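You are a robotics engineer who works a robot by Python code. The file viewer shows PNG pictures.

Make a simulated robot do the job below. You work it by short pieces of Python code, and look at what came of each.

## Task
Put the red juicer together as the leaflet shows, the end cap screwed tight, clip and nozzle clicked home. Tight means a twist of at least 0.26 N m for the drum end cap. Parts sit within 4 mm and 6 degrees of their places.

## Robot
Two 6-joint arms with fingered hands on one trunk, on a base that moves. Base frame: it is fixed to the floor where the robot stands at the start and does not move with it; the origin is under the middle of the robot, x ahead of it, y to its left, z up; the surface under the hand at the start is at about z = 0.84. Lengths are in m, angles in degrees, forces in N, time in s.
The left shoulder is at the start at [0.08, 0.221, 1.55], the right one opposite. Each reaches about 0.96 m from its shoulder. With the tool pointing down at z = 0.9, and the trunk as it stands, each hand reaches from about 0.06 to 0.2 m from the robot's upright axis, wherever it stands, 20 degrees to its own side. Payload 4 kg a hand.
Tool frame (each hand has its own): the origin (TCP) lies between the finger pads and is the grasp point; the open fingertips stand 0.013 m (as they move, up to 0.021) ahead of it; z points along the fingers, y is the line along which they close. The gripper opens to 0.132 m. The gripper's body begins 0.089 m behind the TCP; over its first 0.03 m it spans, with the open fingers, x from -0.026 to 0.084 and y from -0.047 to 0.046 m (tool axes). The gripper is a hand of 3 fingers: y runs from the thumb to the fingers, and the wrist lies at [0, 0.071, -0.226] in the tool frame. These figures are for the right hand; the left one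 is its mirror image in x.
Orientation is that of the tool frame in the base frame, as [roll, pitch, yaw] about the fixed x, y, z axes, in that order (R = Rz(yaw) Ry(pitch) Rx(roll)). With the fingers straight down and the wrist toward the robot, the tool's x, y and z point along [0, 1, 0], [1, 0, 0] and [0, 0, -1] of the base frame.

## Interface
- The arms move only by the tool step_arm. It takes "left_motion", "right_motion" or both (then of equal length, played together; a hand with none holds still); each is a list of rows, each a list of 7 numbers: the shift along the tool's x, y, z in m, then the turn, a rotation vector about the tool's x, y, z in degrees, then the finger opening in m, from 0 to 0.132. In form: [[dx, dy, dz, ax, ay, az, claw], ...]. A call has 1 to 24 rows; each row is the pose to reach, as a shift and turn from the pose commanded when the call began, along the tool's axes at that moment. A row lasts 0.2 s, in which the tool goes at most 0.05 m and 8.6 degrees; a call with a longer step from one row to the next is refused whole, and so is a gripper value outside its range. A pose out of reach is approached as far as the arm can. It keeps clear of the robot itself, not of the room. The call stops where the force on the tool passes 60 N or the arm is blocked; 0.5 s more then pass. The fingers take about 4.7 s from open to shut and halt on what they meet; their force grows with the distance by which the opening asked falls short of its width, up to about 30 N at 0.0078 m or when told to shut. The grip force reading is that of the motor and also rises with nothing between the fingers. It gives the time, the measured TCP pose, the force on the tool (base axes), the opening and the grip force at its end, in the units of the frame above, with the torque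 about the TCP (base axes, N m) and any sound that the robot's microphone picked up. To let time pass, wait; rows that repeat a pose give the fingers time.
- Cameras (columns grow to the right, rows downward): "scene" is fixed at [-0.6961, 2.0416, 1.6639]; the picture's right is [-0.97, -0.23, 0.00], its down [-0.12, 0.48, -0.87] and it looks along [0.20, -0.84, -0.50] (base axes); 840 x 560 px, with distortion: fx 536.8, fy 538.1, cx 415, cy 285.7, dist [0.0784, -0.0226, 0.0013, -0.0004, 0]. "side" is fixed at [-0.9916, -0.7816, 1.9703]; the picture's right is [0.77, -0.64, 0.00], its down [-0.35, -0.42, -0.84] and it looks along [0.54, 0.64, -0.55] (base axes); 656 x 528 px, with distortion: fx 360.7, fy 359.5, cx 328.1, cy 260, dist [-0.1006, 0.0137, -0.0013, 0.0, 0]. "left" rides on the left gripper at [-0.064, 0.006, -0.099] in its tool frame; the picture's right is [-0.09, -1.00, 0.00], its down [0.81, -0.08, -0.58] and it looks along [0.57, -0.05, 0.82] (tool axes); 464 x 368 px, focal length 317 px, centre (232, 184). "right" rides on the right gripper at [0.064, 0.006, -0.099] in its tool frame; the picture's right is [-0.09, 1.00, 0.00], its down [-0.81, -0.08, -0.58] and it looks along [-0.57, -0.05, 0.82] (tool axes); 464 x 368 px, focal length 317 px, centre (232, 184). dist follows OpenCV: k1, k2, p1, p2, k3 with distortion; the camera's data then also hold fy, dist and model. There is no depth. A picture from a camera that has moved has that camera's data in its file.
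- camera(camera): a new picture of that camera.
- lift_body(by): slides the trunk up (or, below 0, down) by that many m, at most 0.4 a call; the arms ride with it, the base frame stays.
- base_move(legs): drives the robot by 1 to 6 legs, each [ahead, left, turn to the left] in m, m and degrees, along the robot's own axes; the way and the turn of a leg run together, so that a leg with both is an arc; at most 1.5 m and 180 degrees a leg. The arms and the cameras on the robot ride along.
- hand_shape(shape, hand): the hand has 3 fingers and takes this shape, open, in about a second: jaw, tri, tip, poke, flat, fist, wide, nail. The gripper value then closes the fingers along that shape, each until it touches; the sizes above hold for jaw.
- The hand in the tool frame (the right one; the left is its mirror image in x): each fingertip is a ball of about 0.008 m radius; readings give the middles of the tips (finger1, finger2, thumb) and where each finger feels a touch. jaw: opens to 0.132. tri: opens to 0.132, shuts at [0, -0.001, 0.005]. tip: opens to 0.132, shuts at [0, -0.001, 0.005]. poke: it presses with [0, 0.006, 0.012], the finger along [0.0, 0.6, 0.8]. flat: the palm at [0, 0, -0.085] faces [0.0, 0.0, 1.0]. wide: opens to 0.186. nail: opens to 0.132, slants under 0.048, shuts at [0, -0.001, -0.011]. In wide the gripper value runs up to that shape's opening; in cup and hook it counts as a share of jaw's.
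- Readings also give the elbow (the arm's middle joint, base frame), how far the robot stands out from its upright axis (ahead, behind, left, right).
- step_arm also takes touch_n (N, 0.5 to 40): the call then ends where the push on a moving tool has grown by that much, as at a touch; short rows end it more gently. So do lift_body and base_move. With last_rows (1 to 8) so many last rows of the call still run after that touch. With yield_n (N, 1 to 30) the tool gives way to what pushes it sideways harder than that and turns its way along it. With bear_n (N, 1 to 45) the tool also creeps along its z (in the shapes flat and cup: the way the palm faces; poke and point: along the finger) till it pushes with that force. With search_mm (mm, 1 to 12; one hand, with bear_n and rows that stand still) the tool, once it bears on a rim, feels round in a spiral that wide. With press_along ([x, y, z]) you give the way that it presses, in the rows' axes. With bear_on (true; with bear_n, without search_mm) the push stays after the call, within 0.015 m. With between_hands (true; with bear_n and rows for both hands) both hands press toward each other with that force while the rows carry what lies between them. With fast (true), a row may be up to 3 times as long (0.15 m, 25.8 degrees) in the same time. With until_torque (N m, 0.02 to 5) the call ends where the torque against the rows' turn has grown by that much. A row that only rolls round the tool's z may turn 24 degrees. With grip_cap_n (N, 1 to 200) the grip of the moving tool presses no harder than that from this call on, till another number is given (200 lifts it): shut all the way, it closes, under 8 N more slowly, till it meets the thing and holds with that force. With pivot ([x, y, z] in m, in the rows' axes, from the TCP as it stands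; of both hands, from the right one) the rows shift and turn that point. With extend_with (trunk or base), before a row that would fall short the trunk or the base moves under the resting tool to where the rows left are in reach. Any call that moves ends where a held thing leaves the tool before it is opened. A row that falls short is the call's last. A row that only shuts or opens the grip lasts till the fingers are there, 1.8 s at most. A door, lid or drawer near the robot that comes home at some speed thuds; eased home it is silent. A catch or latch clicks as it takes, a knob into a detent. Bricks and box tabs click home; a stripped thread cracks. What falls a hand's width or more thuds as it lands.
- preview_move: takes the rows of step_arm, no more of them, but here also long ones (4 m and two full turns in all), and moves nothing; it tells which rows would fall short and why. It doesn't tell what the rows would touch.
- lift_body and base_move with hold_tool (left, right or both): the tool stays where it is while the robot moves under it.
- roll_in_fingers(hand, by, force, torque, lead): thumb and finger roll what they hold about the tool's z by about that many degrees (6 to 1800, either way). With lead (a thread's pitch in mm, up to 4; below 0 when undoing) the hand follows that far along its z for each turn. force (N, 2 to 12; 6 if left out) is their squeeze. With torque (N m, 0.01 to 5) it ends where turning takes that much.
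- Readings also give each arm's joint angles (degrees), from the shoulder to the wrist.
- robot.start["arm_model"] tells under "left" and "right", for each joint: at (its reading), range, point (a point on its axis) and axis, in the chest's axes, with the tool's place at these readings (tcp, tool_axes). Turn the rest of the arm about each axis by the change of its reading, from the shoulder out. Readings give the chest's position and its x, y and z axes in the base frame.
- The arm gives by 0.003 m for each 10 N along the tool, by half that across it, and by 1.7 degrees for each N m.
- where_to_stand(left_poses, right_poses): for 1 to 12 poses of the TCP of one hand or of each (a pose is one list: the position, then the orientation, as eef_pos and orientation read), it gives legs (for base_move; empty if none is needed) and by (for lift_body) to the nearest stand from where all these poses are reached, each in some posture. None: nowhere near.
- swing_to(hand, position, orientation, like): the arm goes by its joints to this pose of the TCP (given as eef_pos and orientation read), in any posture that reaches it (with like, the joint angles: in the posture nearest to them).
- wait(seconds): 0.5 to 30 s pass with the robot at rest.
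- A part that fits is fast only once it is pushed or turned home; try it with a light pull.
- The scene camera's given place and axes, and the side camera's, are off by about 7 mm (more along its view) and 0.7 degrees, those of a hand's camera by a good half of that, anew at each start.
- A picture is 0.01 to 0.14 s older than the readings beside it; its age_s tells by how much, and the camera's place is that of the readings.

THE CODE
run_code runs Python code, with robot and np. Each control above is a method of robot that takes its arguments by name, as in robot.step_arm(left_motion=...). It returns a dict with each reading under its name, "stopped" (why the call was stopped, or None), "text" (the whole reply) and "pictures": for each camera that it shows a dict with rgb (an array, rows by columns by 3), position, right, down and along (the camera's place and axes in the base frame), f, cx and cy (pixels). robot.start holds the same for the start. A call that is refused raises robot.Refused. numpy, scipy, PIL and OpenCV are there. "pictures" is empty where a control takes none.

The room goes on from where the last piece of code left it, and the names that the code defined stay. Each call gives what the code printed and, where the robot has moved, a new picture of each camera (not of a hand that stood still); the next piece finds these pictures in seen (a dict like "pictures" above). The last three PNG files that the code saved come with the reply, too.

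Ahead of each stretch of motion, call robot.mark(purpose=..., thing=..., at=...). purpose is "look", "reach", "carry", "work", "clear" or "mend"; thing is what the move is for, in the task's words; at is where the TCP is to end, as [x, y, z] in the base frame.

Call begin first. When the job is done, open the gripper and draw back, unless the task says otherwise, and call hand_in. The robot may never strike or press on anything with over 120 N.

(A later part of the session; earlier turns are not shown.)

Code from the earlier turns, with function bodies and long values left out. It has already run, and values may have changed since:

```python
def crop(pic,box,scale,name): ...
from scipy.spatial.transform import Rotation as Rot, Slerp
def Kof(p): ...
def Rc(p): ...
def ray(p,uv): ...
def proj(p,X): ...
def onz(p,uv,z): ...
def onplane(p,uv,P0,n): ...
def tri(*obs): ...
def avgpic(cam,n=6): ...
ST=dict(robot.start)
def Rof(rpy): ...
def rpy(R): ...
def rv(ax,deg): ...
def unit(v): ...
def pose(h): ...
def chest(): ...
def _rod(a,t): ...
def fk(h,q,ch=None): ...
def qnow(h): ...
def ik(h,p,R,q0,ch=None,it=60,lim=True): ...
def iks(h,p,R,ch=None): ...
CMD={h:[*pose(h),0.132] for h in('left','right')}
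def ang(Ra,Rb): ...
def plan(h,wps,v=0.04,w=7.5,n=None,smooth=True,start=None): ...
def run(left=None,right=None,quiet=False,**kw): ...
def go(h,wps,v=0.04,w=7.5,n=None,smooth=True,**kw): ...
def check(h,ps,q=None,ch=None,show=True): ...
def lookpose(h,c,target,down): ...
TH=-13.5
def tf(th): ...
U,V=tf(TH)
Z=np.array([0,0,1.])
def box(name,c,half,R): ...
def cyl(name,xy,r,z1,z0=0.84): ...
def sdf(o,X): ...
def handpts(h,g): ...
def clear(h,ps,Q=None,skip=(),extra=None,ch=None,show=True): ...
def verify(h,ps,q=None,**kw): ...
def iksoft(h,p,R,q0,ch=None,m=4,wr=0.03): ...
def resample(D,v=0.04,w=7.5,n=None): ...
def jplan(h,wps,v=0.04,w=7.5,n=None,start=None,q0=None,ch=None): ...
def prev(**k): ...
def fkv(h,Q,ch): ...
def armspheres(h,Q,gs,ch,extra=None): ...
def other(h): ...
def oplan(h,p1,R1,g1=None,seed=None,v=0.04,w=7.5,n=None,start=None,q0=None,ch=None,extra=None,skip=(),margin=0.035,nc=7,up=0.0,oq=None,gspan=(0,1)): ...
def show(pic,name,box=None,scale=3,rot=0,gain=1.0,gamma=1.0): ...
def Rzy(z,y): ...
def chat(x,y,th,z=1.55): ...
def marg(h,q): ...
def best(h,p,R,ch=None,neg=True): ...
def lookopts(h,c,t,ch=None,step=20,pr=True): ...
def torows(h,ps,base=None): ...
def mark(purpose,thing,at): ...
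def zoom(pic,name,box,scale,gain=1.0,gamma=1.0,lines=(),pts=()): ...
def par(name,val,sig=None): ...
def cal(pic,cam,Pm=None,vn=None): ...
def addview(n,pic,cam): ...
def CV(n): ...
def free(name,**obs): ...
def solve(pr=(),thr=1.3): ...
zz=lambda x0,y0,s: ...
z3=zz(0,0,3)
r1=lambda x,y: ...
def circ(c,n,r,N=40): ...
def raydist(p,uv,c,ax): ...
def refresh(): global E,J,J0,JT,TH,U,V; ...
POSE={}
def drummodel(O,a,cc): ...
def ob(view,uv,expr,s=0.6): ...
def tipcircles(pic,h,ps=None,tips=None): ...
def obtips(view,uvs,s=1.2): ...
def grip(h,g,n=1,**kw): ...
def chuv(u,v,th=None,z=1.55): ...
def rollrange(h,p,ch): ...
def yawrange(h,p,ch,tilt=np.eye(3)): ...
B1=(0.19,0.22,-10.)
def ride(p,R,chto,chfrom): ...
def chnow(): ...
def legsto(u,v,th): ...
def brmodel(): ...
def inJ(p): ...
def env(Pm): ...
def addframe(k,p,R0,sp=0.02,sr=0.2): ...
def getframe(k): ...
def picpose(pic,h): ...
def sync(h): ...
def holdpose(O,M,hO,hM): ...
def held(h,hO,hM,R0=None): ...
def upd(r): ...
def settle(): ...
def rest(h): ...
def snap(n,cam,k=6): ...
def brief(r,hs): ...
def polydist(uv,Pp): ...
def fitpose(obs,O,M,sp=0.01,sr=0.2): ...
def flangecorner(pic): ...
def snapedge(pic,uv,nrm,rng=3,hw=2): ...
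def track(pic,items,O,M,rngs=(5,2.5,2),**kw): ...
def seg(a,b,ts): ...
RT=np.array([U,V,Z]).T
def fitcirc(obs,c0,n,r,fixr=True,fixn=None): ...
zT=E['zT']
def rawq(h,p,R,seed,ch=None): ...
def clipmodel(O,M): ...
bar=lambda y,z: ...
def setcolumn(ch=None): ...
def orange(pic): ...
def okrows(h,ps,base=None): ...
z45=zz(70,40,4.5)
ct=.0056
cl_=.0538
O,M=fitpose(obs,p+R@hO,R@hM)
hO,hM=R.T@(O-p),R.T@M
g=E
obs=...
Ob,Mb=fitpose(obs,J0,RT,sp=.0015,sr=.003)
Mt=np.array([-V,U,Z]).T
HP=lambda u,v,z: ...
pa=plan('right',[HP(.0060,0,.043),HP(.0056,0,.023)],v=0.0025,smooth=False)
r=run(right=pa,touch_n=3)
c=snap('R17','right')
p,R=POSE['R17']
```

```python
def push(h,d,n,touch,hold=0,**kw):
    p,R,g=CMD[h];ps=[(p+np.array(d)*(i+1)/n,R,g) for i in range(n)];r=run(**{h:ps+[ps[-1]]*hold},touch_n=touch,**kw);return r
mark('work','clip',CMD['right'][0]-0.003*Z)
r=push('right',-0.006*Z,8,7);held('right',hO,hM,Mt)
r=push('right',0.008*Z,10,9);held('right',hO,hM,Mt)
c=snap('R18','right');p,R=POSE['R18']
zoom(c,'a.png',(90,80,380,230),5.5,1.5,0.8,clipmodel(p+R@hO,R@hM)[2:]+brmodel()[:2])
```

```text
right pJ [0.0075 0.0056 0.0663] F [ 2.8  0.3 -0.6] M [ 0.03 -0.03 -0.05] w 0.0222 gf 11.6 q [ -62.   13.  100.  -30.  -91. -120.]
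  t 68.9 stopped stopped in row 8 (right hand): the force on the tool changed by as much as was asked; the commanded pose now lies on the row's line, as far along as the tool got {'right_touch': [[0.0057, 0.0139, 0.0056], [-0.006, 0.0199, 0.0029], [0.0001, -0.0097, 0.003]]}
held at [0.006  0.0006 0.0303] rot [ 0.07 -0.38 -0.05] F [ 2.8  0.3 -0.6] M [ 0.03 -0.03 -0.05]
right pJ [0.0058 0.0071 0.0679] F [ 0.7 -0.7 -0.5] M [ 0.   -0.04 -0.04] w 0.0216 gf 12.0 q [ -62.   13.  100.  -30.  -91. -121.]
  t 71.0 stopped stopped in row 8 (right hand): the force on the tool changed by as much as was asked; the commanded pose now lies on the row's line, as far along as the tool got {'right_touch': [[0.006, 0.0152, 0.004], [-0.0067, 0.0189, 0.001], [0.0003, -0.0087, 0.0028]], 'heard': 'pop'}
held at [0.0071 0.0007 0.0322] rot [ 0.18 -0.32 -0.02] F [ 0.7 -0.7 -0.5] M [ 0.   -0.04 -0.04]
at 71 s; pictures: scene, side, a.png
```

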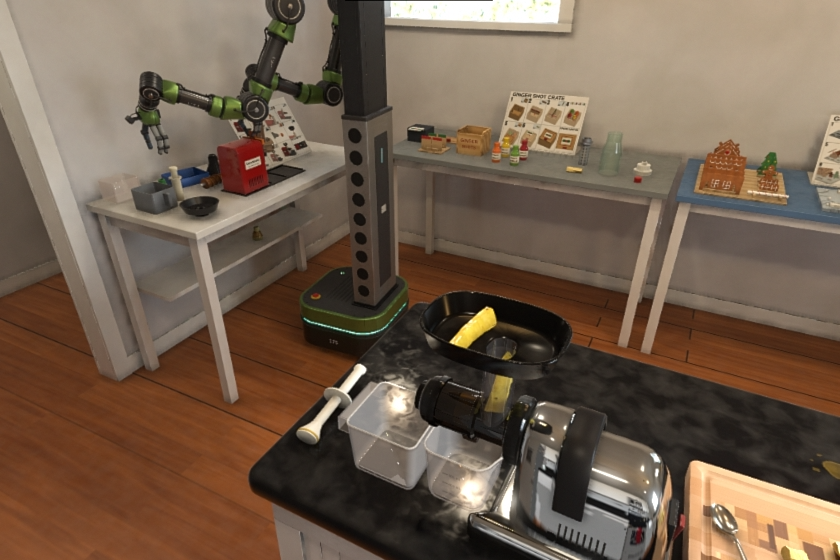

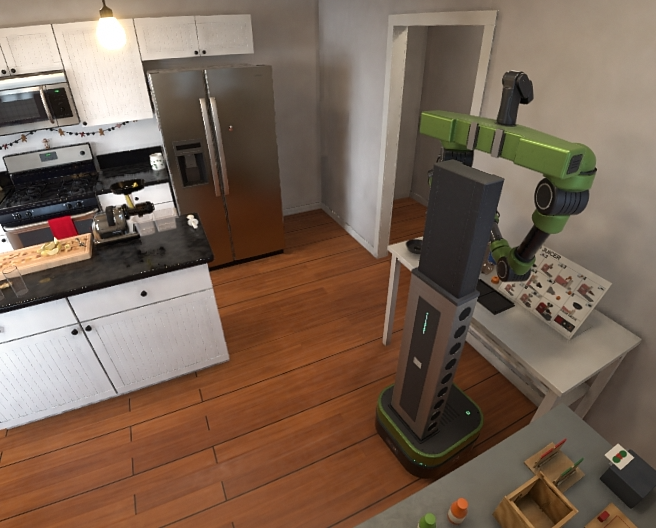

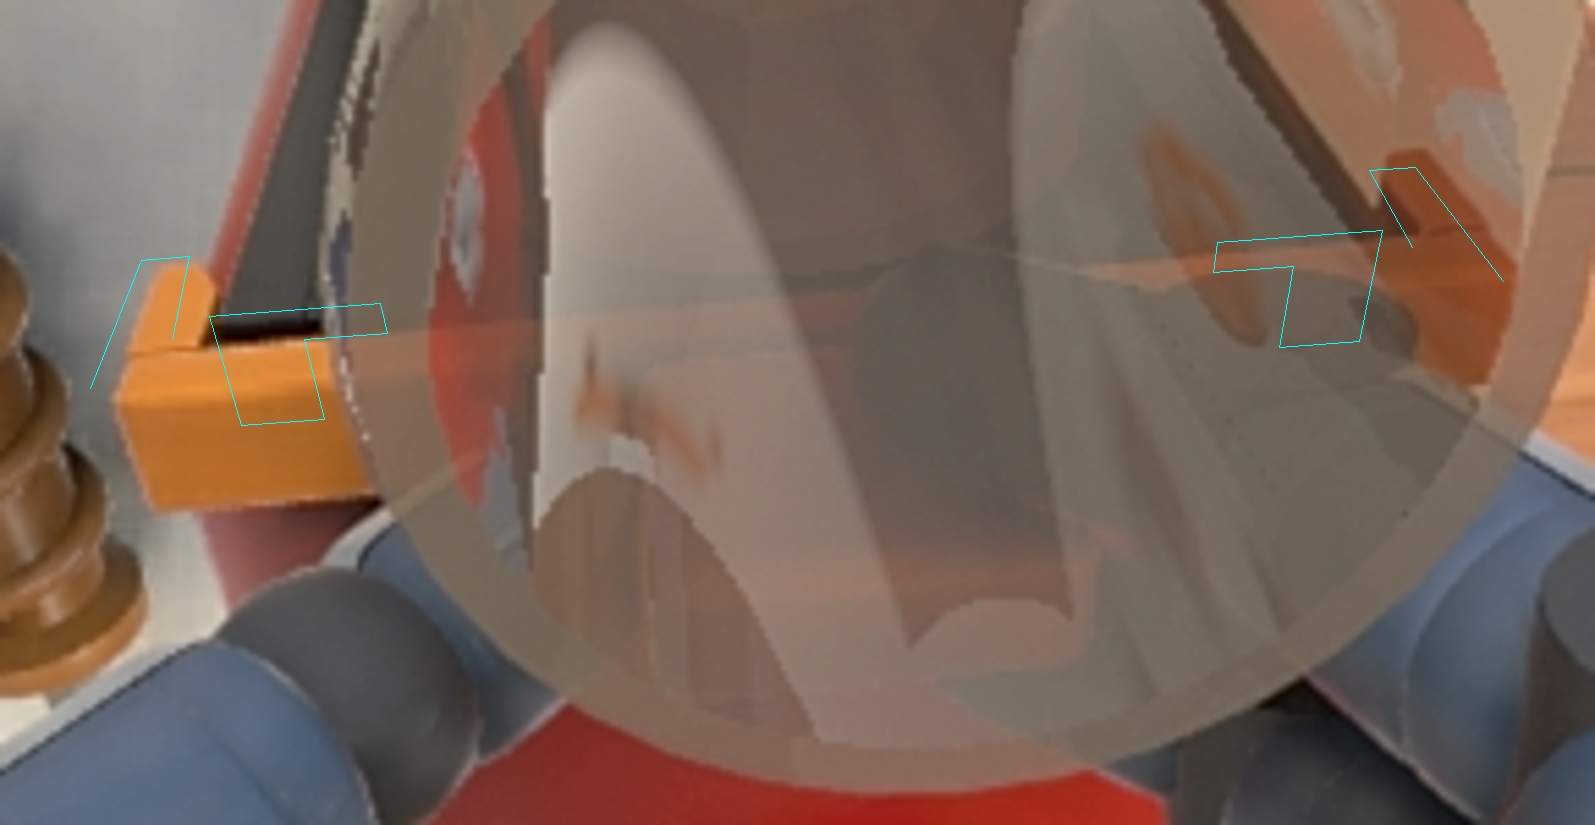

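```python
p0,R0,g0=CMD['right'];mark('mend','clip',p0+0.016*Z)
r=go('right',[(p0+0.016*Z+0.0006*U,R0)],n=3)
c=snap('R19','right');p,R=POSE['R19'];held('right',hO,hM,Mt)
zoom(c,'a.png',(90,80,380,230),5.5,1.5,0.8,clipmodel(p+R@hO,R@hM)[1:]+brmodel()[:2])
```

```text
right pJ [0.0065 0.0049 0.0817] F [ 2.2  0.  -0.7] M [-0.    0.02 -0.01] w 0.0216 gf 11.6 q [ -62.   14.  102.  -30.  -93. -122.]
  t 72.1 stopped None {'right_touch': [[0.0059, 0.0149, 0.0026], [-0.0059, 0.0202, 0.0006], [-0.0006, -0.0089, 0.003]]}
held at [ 0.0068 -0.0007  0.0464] rot [ 0.16 -0.33 -0.14] F [ 2.2  0.  -0.7] M [-0.    0.02 -0.01]
at 72 s; pictures: scene, right, side, a.png
```

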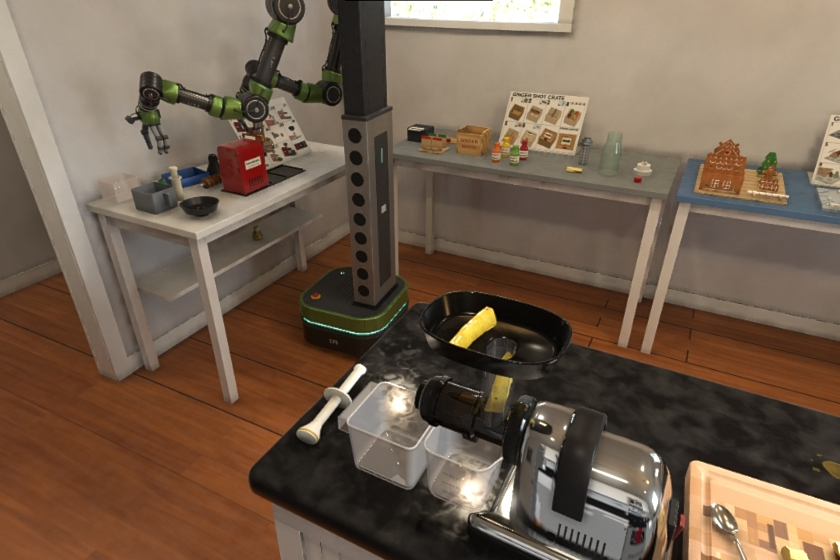

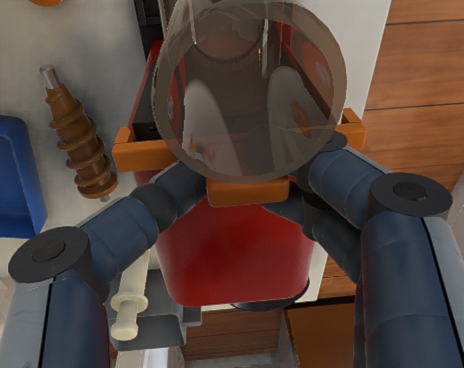

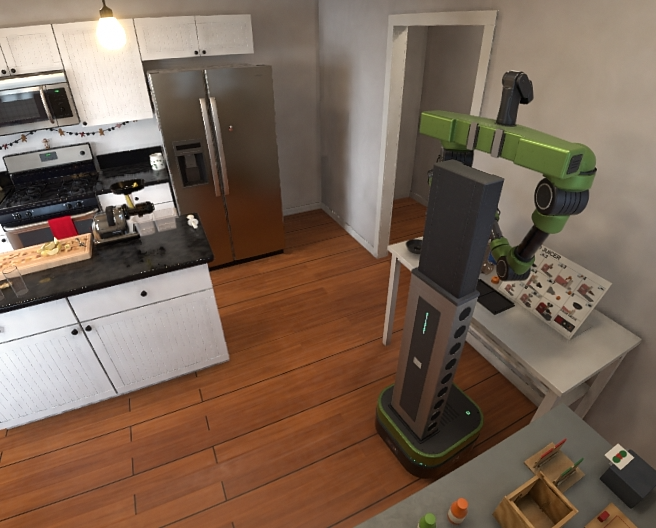

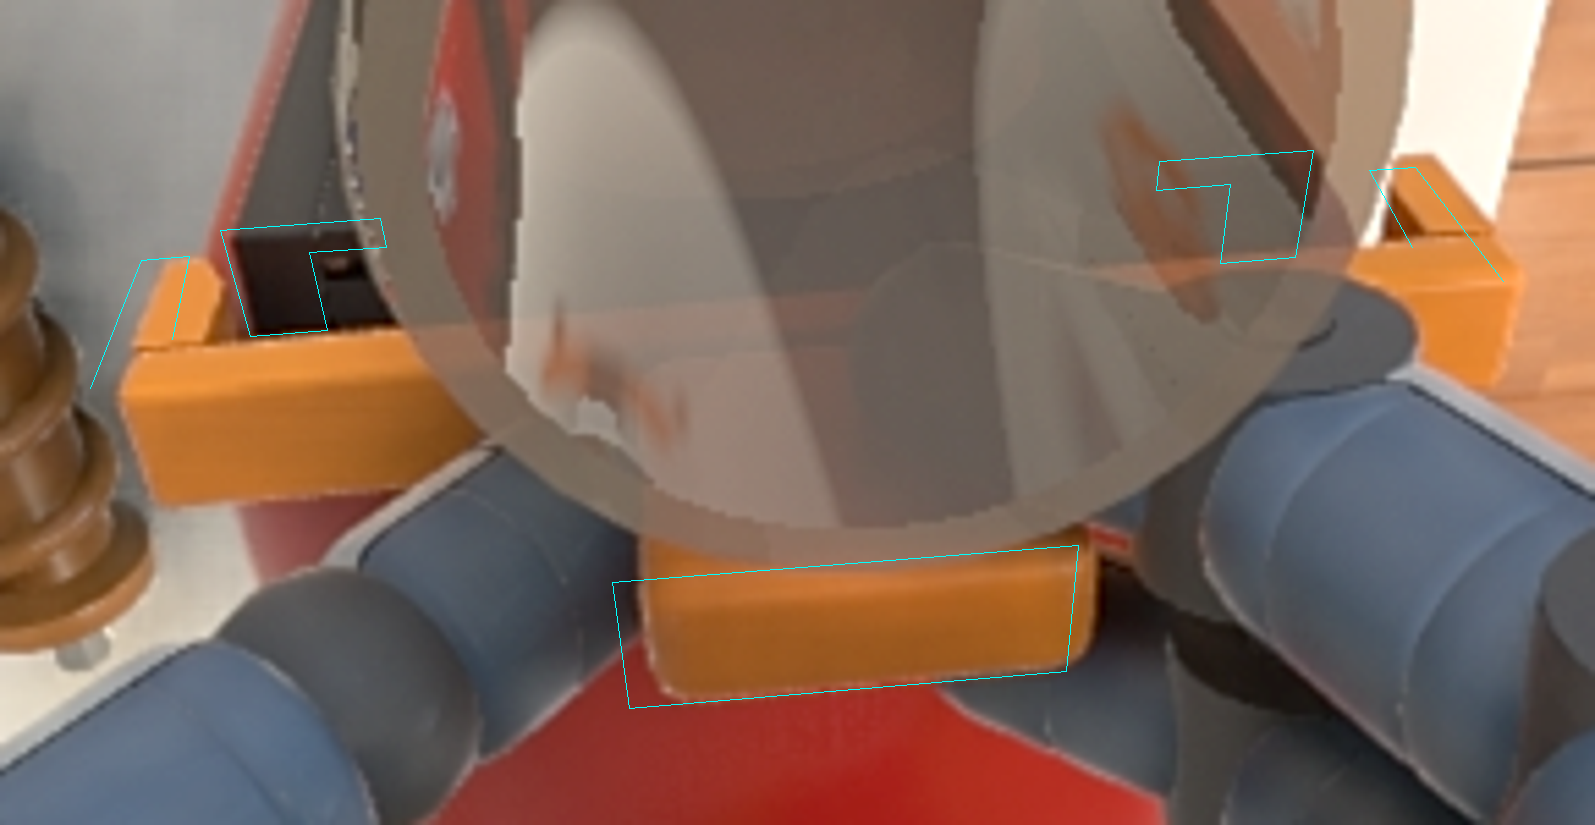

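```python
p,R,g=CMD['right'];p1=p+0.0013*V-0.0005*U-0.005*Z;R1=rv(Z,-0.6)@R
mark('work','clip',p1-0.013*Z)
pa=plan('right',[(p1,R1)],n=2,smooth=False);pa+=plan('right',[(p1-0.017*Z,R1)],n=9,smooth=False,start=pa[-1])
r=run(right=pa,touch_n=4);held('right',hO,hM,Mt)
```

```text
right pJ [0.0072 0.007  0.0655] F [ 3.4  1.4 -0.4] M [ 0.03 -0.08 -0.02] w 0.0215 gf 12.2 q [ -62.   13.  100.  -30.  -91. -120.]
  t 74.9 stopped stopped in row 11 (right hand): the force on the tool changed by as much as was asked; the commanded pose now lies on the row's line, as far along as the tool got {'right_touch': [[0.0053, 0.015, 0.0051], [-0.0064, 0.0209, -0.0003], [-0.0009, -0.0093, 0.0028]], 'heard': 'snap'}
held at [0.0063 0.0009 0.0306] rot [-0.   -0.51 -0.51] F [ 3.4  1.4 -0.4] M [ 0.03 -0.08 -0.02]
at 75 s; pictures: scene, right, side
```

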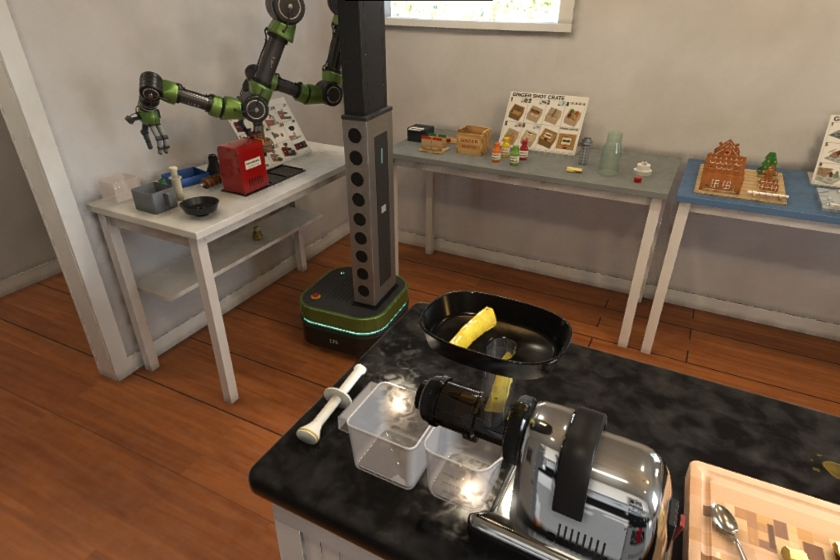

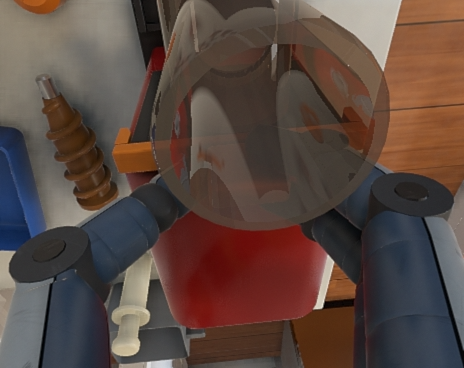

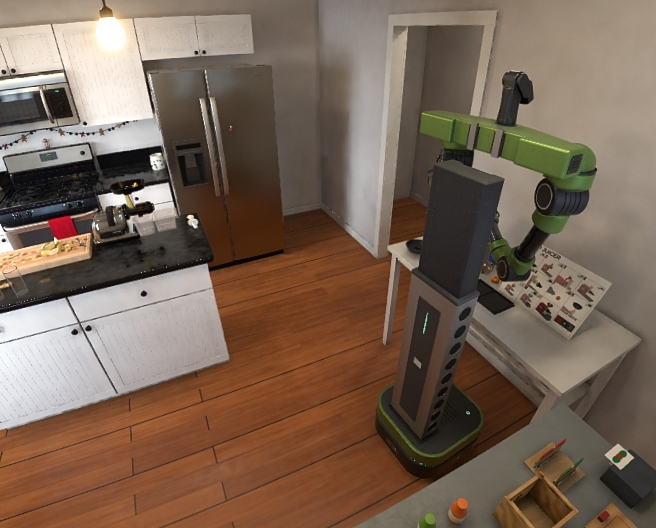

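```python
p,R,g=CMD['right'];p1=p+0.001*Z+0.0004*U
r=run(right=[(p1,R,g)]*4);held('right',hO,hM,Mt)
c=snap('R20','right')
zoom(CV('R16'),'a.png',(20,50,150,215),7,1.3,0.8)
zoom(CV('L5'),'b.png',(180,110,300,245),8,1.2,0.8)
zoom(CV('L6'),'c.png',(250,200,330,305),10,1.3,0.8)
```

```text
right pJ [0.0074 0.0072 0.0658] F [ 1.2 -1.1 -3.2] M [ 0.05 -0.1  -0.04] w 0.0212 gf 11.8 q [ -62.   13.  100.  -30.  -91. -120.]
  t 75.7 stopped None {'right_touch': [[0.0058, 0.0149, 0.005], [-0.0058, 0.0213, -0.0005], [0.0006, -0.009, 0.0029]]}
held at [0.0062 0.0012 0.0308] rot [ 0.07 -0.4  -0.54] F [-0.3 -1.  -3.3] M [ 0.05 -0.1  -0.04]
at 76 s; pictures: scene, side, a.png, b.png, c.png
```

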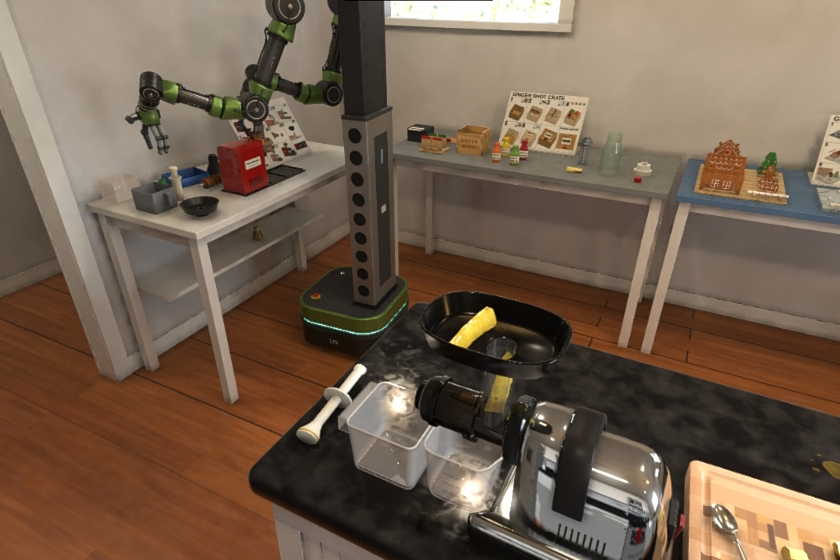

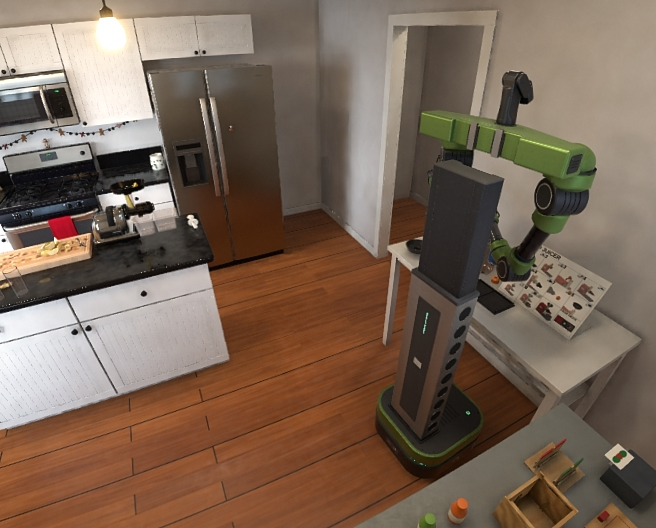

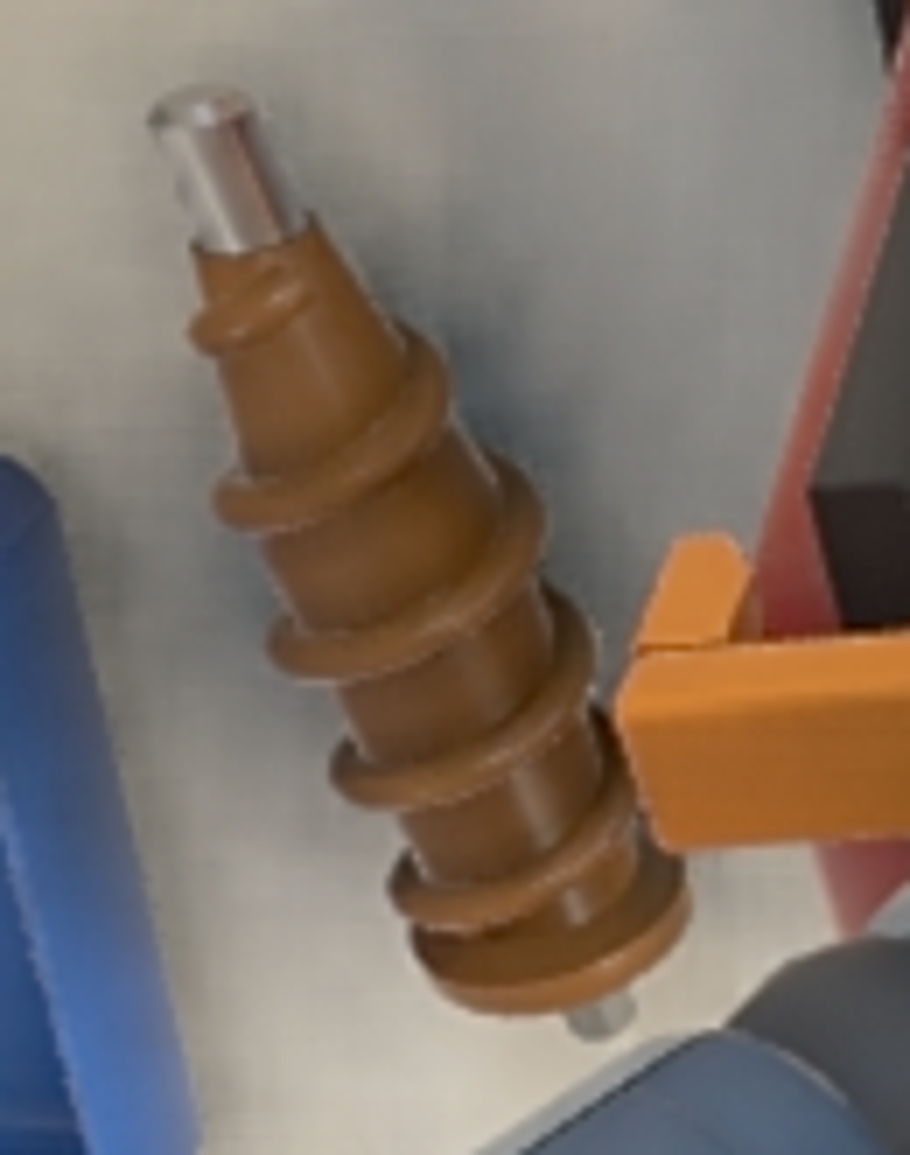

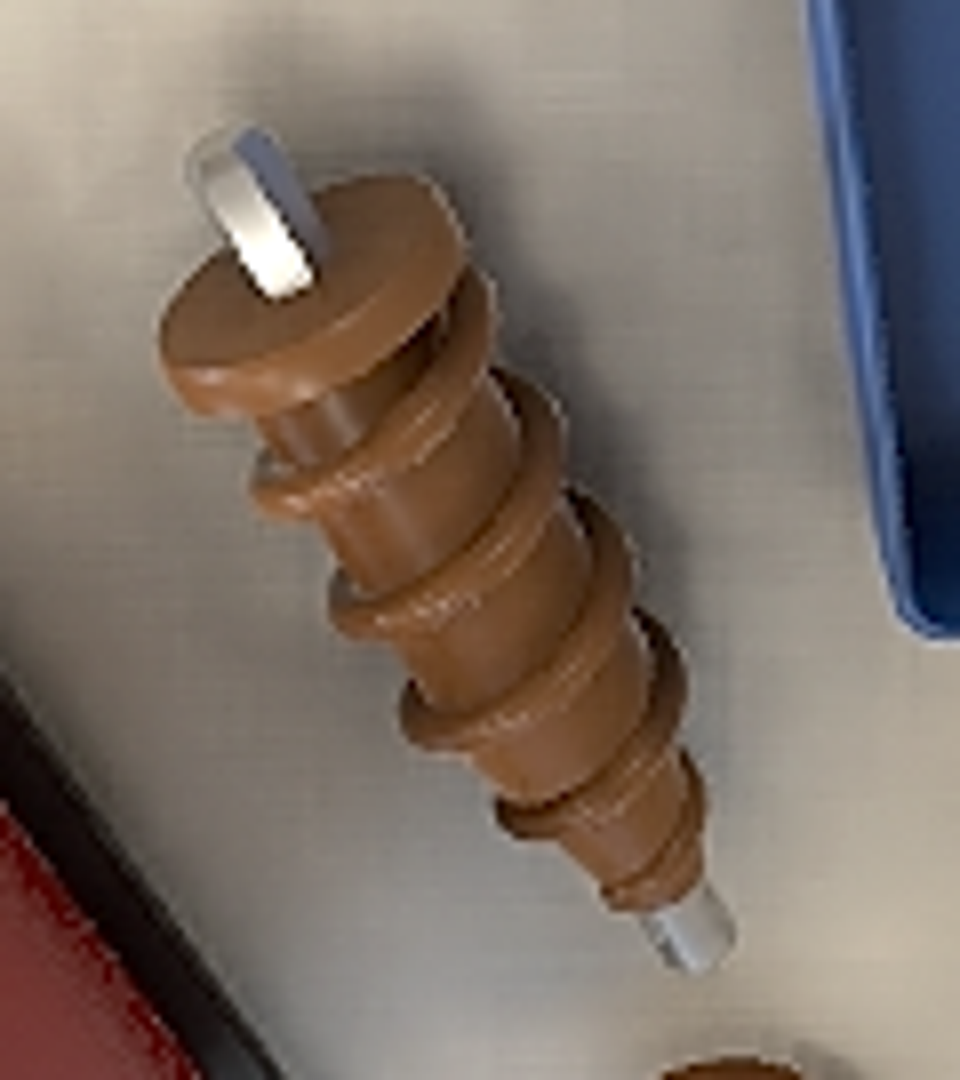

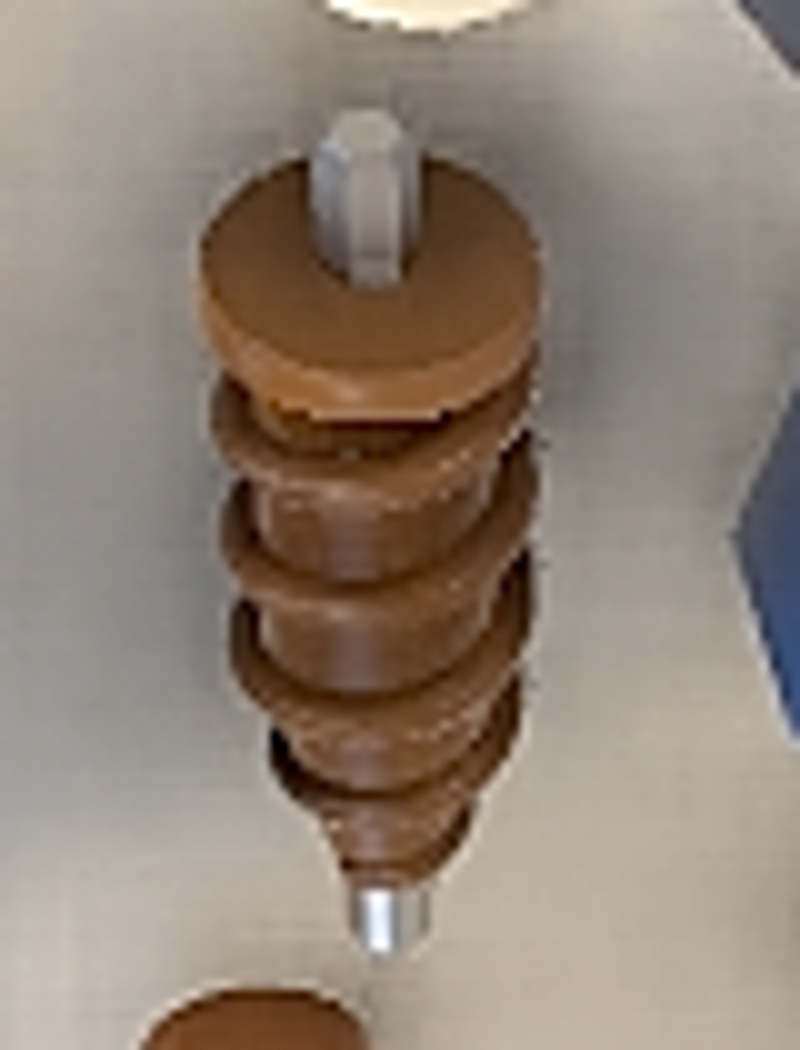

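```python
za,zb_,zc_=zz(20,50,7),zz(180,110,8),zz(250,200,10)
cR,c5,c6=CV('R16'),CV('L5'),CV('L6')
tip=tri((cR,za(203,112)),(c5,zb_(706,950)),(CV('R15'),zz(70,40,4.5)(65,200)),(CV('R2'),z3(967,346)));print('tip',inJ(tip[0]),tip[1])
disc=tri((c5,zb_(306,277)),(c6,zc_(371,262)),(CV('L2'),z3(860,724)),(cR,za(555,935)));print('disc',inJ(disc[0]),disc[1])
hexe=tri((c5,zb_(227,148)),(c6,zc_(366,135)),(cR,za(603,1020)),(CV('L2'),z3(844,698)));print('hex',inJ(hexe[0]),hexe[1])
az=zT+0.021
A0=onz(c5,zb_(306,277),az)*.5+.5*onz(c6,zc_(371,262),az);A1=tip[0].copy();A1[2]=az;aa=unit(A1-A0);print(inJ(A0),np.linalg.norm(A1-A0),np.degrees(np.arctan2(aa@V,aa@U)))
for nm,cc,zf,L in [('R',cR,za,[(148,125),(256,105),(190,245),(316,213),(212,500),(452,390),(265,650),(547,520),(330,775),(597,660),(388,890),(412,950),(692,905),(260,540),(490,460)]),('L5',c5,zb_,[(160,345),(450,215),(250,490),(497,310),(330,605),(565,445),(400,715),(635,570),(497,812),(688,685),(600,890),(706,800),(186,168),(272,135)])]:
    print(nm,[raydist(cc,zf(*uv),A0,aa) for uv in L])
print('blue',[inJ(onz(c5,z3(*uv),zT+.035)) for uv in[(835,165),(1275,65),(1218,520),(882,573)]])
```

```text
tip [-0.0157  0.1604 -0.1299] [0.001  0.0016 0.0019 0.0016]
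disc [-0.1607  0.1567 -0.1291] [0.0009 0.0005 0.0018 0.001 ]
hex [-0.1821  0.1556 -0.1296] [0.0005 0.0004 0.0003 0.0008]
[-0.1589  0.1569 -0.1307] 0.14322562156799876 1.4152274630641324
R [(-0.0078, 0.1421), (0.0057, 0.1415), (-0.0092, 0.1258), (0.0075, 0.126), (-0.0208, 0.0906), (0.0157, 0.0966), (-0.0233, 0.0657), (0.0219, 0.0726), (-0.0229, 0.0418), (0.0214, 0.0464), (-0.0227, 0.0179), (-0.0235, 0.0051), (0.0217, -0.0065), (-0.0173, 0.0825), (0.0172, 0.0845)]
L5 [(0.0229, -0.0034), (-0.0221, 0.0021), (0.0231, 0.0237), (-0.0215, 0.0189), (0.0222, 0.0475), (-0.0208, 0.0443), (0.0222, 0.0712), (-0.0211, 0.0701), (0.0173, 0.0973), (-0.0197, 0.0944), (0.0096, 0.1224), (-0.0132, 0.1171), (0.0068, -0.0235), (-0.0058, -0.0213)]
blue [array([-0.2254,  0.252 , -0.1167]), array([-0.1973,  0.3778, -0.1167]), array([-0.0398,  0.3411, -0.1167]), array([-0.0707,  0.2152, -0.1167])]
at 76 s; pictures: none, as the robot has not moved
```

```python
box('clip',J(.005,0,.058),[.006,.016,.018],RT)
box('blue',J(-.133,.2965,-.134),[.08,.065,.018],rv(Z,-13)@RT)
A0=J(-.160,.1567,0);A0[2]=zT+.0215;aa=rv(Z,1.4)@U
def score(h,p,R,g,ch,skip=()):
    q=best(h,p,R,ch)
    if q is None: return None
    cl=clear(h,[(p,R,g)],[q],ch=ch,show=False,skip=('table','column')+tuple(skip));k=min(cl,key=lambda k:cl[k][0]);return q,marg(h,q),k,cl[k]
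res=[]
for h in('right','left'):
 for sy in(-1,1):
  for lean in(-15,0,15,30,45):
   for roll in(-25,-15,0,15):
    for z_ in(1.55,1.45):
     ch=chuv(*B1,z_);R=rv(U,roll)@rv(V,lean)@Rzy(-Z,sy*V)
     a_=score(h,A0+.115*aa,R,.045,ch)
     if a_ is None or a_[3][0]<0.012: continue
     b_=[score(h,J(u_,0,0),R,.025,chuv(*B1,1.55),('drum',)) for u_ in(.125,.245)]
     if None in b_: continue
     print(h,sy,lean,roll,z_,a_[0],a_[2],a_[3],'|',b_[0][0],b_[0][2],b_[0][3][0],b_[1][0])
```

```text
right -1 15 -15 1.45 [ -45.   32.   53.  -13.  -60. -120.] chute (0.016, 0, 'fore') | [ -46.   -6.  110.  -12.  -79. -123.] chute 0.036 [ -29.  -19.  121.   -4.  -75. -140.]
right -1 30 -15 1.55 [ -41.   34.   28.   -6.  -27. -115.] cap (0.018, 0, 'body') | [ -40.  -13.  113.   -3.  -64. -121.] chute 0.036 [ -18.  -24.  122.   12.  -64. -145.]
right -1 30 -15 1.45 [ -41.   24.   63.   -4.  -51. -119.] cap (0.018, 0, 'body') | [ -40.  -13.  113.   -3.  -64. -121.] chute 0.036 [ -18.  -24.  122.   12.  -64. -145.]
at 76 s; pictures: none, as the robot has not moved
```

```python
for lean,roll in[(18,-15),(22,-15),(20,-20),(15,-22)]:
  for z_ in(1.52,1.49,1.46):
    ch=chuv(*B1,z_);R=rv(U,roll)@rv(V,lean)@Rzy(-Z,-V)
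    print(lean,roll,z_,[ (x[0],x[2],x[3][0]) if x else None for x in [score('right',A0+.105*aa,R,.05,ch),score('right',J(.12,0,0),R,.03,ch,('drum',)),score('right',J(.245,0,0),R,.03,ch)]])
for z_ in(1.52,1.49,1.46,1.42):
    ch=chuv(*B1,z_);print(z_,'cap',[(yw,x[0],x[2],x[3][0]) for yw in(-150,-120,-90,-60,-30) for x in [score('right',E['capt']-[0,0,.035],Rof([180,0,TH+yw]),.06,ch,('cap',))] if x])
```

```text
18 -15 1.52 [(array([ -45.,   40.,   27.,  -15.,  -40., -113.]), 'blue', 0.013), (array([ -46.,   -6.,  115.,  -10.,  -81., -123.]), 'chute', 0.032), (array([ -27.,  -19.,  126.,   -1.,  -78., -140.]), 'leaflet', 0.122)]
18 -15 1.49 [(array([ -45.,   35.,   41.,  -13.,  -49., -116.]), 'blue', 0.013), (array([ -46.,   -5.,  119.,  -10.,  -86., -123.]), 'chute', 0.032), (array([ -27.,  -18.,  131.,   -1.,  -83., -140.]), 'leaflet', 0.122)]
18 -15 1.46 [(array([ -45.,   33.,   51.,  -12.,  -56., -118.]), 'blue', 0.013), (array([ -46.,   -3.,  123.,  -10.,  -92., -124.]), 'chute', 0.032), (array([ -27.,  -16.,  134.,   -1.,  -89., -141.]), 'leaflet', 0.122)]
22 -15 1.52 [(array([ -44.,   36.,   33.,  -12.,  -39., -114.]), 'blue', 0.014), (array([ -44.,   -8.,  116.,   -8.,  -78., -122.]), 'chute', 0.032), (array([ -24.,  -21.,  127.,    3.,  -75., -141.]), 'leaflet', 0.122)]
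22 -15 1.49 [(array([ -44.,   32.,   45.,  -10.,  -48., -116.]), 'blue', 0.014), (array([ -44.,   -7.,  120.,   -8.,  -83., -122.]), 'chute', 0.032), (array([ -24.,  -20.,  131.,    3.,  -80., -141.]), 'leaflet', 0.122)]
22 -15 1.46 [(array([ -44.,   30.,   54.,   -9.,  -54., -118.]), 'blue', 0.014), (array([ -44.,   -5.,  124.,   -8.,  -88., -123.]), 'chute', 0.032), (array([ -24.,  -18.,  135.,    3.,  -86., -141.]), 'leaflet', 0.122)]
20 -20 1.52 [None, (array([ -42.,   -5.,  114.,   -4.,  -83., -124.]), 'chute', 0.032), (array([ -23.,  -17.,  124.,    4.,  -81., -142.]), 'leaflet', 0.118)]
20 -20 1.49 [(array([ -43.,   37.,   37.,   -6.,  -48., -120.]), 'blue', 0.014), (array([ -42.,   -4.,  118.,   -4.,  -88., -124.]), 'chute', 0.032), (array([ -23.,  -16.,  129.,    4.,  -87., -141.]), 'leaflet', 0.118)]
20 -20 1.46 [(array([ -43.,   35.,   47.,   -6.,  -56., -121.]), 'blue', 0.014), (array([ -42.,   -2.,  121.,   -4.,  -93., -124.]), 'chute', 0.032), (array([ -23.,  -14.,  132.,    4.,  -92., -141.]), 'leaflet', 0.118)]
15 -22 1.52 [None, (array([ -43.,   -2.,  111.,   -6.,  -88., -126.]), 'chute', 0.032), (array([ -26.,  -14.,  123.,    1.,  -87., -142.]), 'leaflet', 0.116)]
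15 -22 1.49 [(array([ -43.,   46.,   21.,   -8.,  -46., -120.]), 'blue', 0.012), (array([ -43.,   -1.,  115.,   -6.,  -93., -126.]), 'chute', 0.032), (array([ -26.,  -13.,  127.,    1.,  -92., -142.]), 'leaflet', 0.116)]
15 -22 1.46 [(array([ -43.,   40.,   38.,   -7.,  -57., -122.]), 'blue', 0.012), (array([ -43.,    1.,  118.,   -6.,  -98., -127.]), 'chute', 0.032), (array([ -26.,  -11.,  131.,    1.,  -98., -142.]), 'leaflet', 0.116)]
1.52 cap [(-60, array([ -37.,   43.,   26.,  -14.,  -31., -159.]), 'leaflet', 0.004), (-30, array([-34.,  45.,  22.,  27., -32., 139.]), 'leaflet', -0.025)]
1.49 cap [(-90, array([ -40.,   45.,   29.,  -37.,  -49., -117.]), 'leaflet', 0.041), (-60, array([ -37.,   38.,   41.,  -11.,  -40., -162.]), 'leaflet', 0.004), (-30, array([-34.,  39.,  39.,  21., -42., 147.]), 'leaflet', -0.024)]
1.46 cap [(-90, array([ -40.,   41.,   41.,  -33.,  -56., -123.]), 'leaflet', 0.039), (-60, array([ -37.,   36.,   49.,  -10.,  -47., -164.]), 'leaflet', 0.003), (-30, array([-34.,  37.,  48.,  19., -49., 150.]), 'leaflet', -0.023)]
1.42 cap [(-120, array([-42.,  48.,  34., -40., -75., -96.]), 'leaflet', 0.031), (-90, array([ -40.,   39.,   51.,  -30.,  -63., -128.]), 'leaflet', 0.039), (-60, array([ -37.,   35.,   58.,   -9.,  -54., -166.]), 'leaflet', 0.004), (-30, array([-34.,  36.,  57.,  17., -56., 153.]), 'leaflet', -0.022)]
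at 76 s; pictures: none, as the robot has not moved
```

```python
p,R,g=CMD['right'];mark('clear','clip',p+0.03*Z)
r=run(right=[(p-0.001*Z,R,g),(p-0.001*Z,R,0.05)],grip_cap_n=200)
Ra=rv(Z,1.4)@rv(U,-15)@rv(V,20)@Rzy(-Z,-V);SG=0.107;pga=A0+SG*aa-0.0045*Ra[:,2]
ppre=pga+0.05*Z+0.07*Z
p,R,g=CMD['right'];pa=[(p+d*Z-e*U,R,g) for d,e in[(.01,0),(.03,.002)]];Q=verify('right',pa)
pb=oplan('right',ppre,Ra,0.056,start=pa[-1],q0=Q[-1],margin=.03,v=.035,w=6.5,up=0.08)
for p,R,g in pb: print(inJ(p),RT.T@R[:,2])
print(score('right',pga+.05*Z,Ra,.056,chuv(*B1,1.48)))
```

```text
right pJ [0.0062 0.0069 0.0657] F [ 0.   0.  -0.4] M [-0.04 -0.    0.  ] w 0.0505 gf 0.1 q [ -62.   13.  100.  -30.  -91. -120.]
  t 77.5 stopped None {}
rows 2 maxerr 0.0000 at 1 qmin [ -62.   14.  101.  -30.  -95. -123.] qmax [ -62.   15.  102.  -30.  -92. -121.] end [ -62.   15.  102.  -30.  -95. -123.] maxstep 3.0
clear {'motor': (0.014, 0, 'fing'), 'bracket': (0.022, 0, 'fing'), 'drum': (0.031, 0, 'fing'), 'chute': (0.01, 0, 'fing'), 'clip': (0.004, 0, 'fing')}
rows 9 maxerr 0.0000 at 6 qmin [ -61.   17.   60.  -29.  -96. -123.] qmax [ -43.   30.  101.   -9.  -61. -122.] end [ -43.   30.   60.   -9.  -61. -122.] maxstep 6.0
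clear {'motor': (0.031, 4, 'fing'), 'chute': (0.016, 0, 'fing'), 'clip': (0.018, 0, 'fing')}
[-0.0046  0.0115  0.1054] [-0.0943 -0.0902 -0.9915]
[-0.0221  0.0287  0.1157] [-0.1173 -0.1164 -0.9863]
[-0.0343  0.057   0.1112] [-0.1505 -0.1408 -0.9785]
[-0.039   0.0864  0.1004] [-0.1822 -0.1664 -0.9691]
[-0.0415  0.1137  0.0848] [-0.2154 -0.1916 -0.9575]
[-0.0452  0.1347  0.0615] [-0.2508 -0.213  -0.9443]
[-0.0484  0.1479  0.033 ] [-0.2877 -0.2313 -0.9294]
[-0.0504  0.1559  0.0074] [-0.3194 -0.245  -0.9154]
[-0.0515  0.1604 -0.0061] [-0.336  -0.2515 -0.9077]
(array([ -44.,   30.,   60.,   -9.,  -61., -122.]), np.float64(50.0), 'blue', (0.028, 0, 'fing'))
at 77 s; pictures: scene, right, side
```

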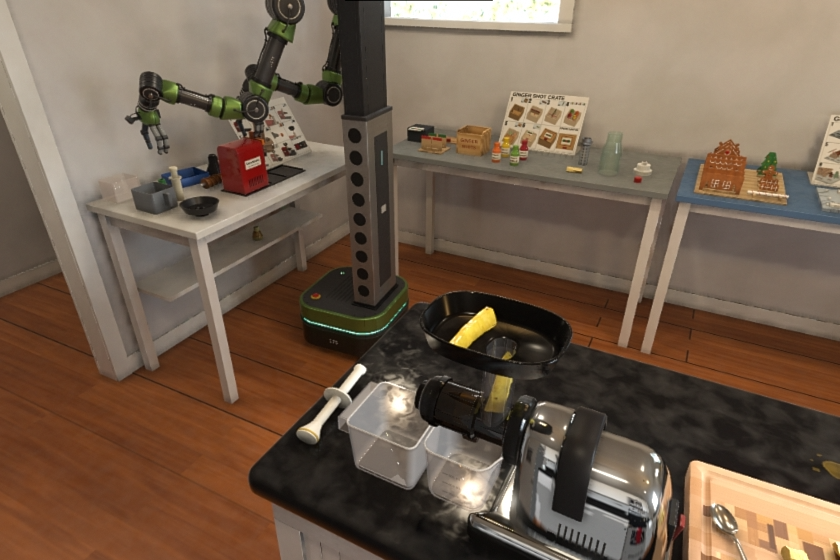

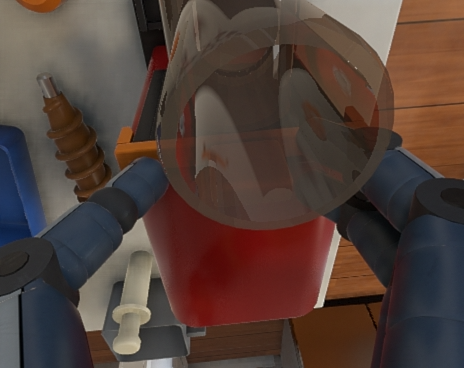

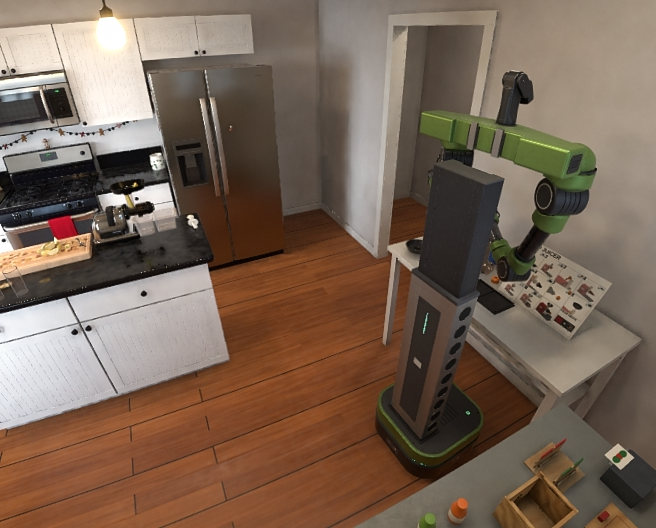

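```python
def lift(by,**kw):
    r=upd(robot.lift_body(by=by,**kw));brief(r,['left','right']);print(r['chest position'])
    for h in('left','right'):
        if kw.get('hold_tool') not in(h,'both'): CMD[h][0]=CMD[h][0]+by*Z
    return r
mark('reach','auger',pga)
r=run(right=pa+pb)
if not r['stopped']: r=lift(-0.07)
c=snap('R21','right');print(inJ(CMD['right'][0]),inJ(POSE['R21'][0]),ST['right_fingertips'])
def lathe(pic,O,a,prof):
    "silhouette lines and end circles of a body of revolution"
    n=unit(np.cross(a,pic['position']-O));return [np.array([O+s*a+k*r_*n for s,r_ in prof]) for k in(1,-1)]+[circ(O+s*a,a,r_) for s,r_ in (prof[0],prof[-1])]
AUG=[(0,.0225),(.078,.0222),(.127,.0083),(.127,.0065),(.145,.0065)]
zoom(c,'a.png',(60,30,400,300),4,1.4,0.8,lathe(c,A0,aa,AUG))
```

```text
right pJ [-0.0536  0.1629 -0.0076] F [ 0.2  0.1 -0.5] M [-0.01 -0.    0.  ] w 0.055 gf 0.2 q [ -44.   30.   61.   -9.  -61. -121.]
  t 80.2 stopped None {}
left pJ [-0.3918  0.0991  0.0178] F [0.5 0.3 0.1] M [ 0.   -0.02  0.01] w 0.0694 gf 0.2 q [ 50.  21.  92.  36. -92. 123.]
right pJ [-0.0543  0.1622 -0.0767] F [0.7 0.4 1.1] M [ 0.02 -0.01 -0.03] w 0.055 gf 0.2 q [ -44.   30.   61.   -9.  -61. -121.]
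  t 81.5 stopped None {}
[0.169, -0.2357, 1.4808]
[-0.0515  0.1604 -0.0761] [-0.0528  0.1604 -0.0762] [[0.012, 0.0352, 0.0056], [-0.0116, 0.0352, 0.0043], [0.0, -0.0355, 0.0039]]
at 81 s; pictures: scene, right, left, side, a.png
```

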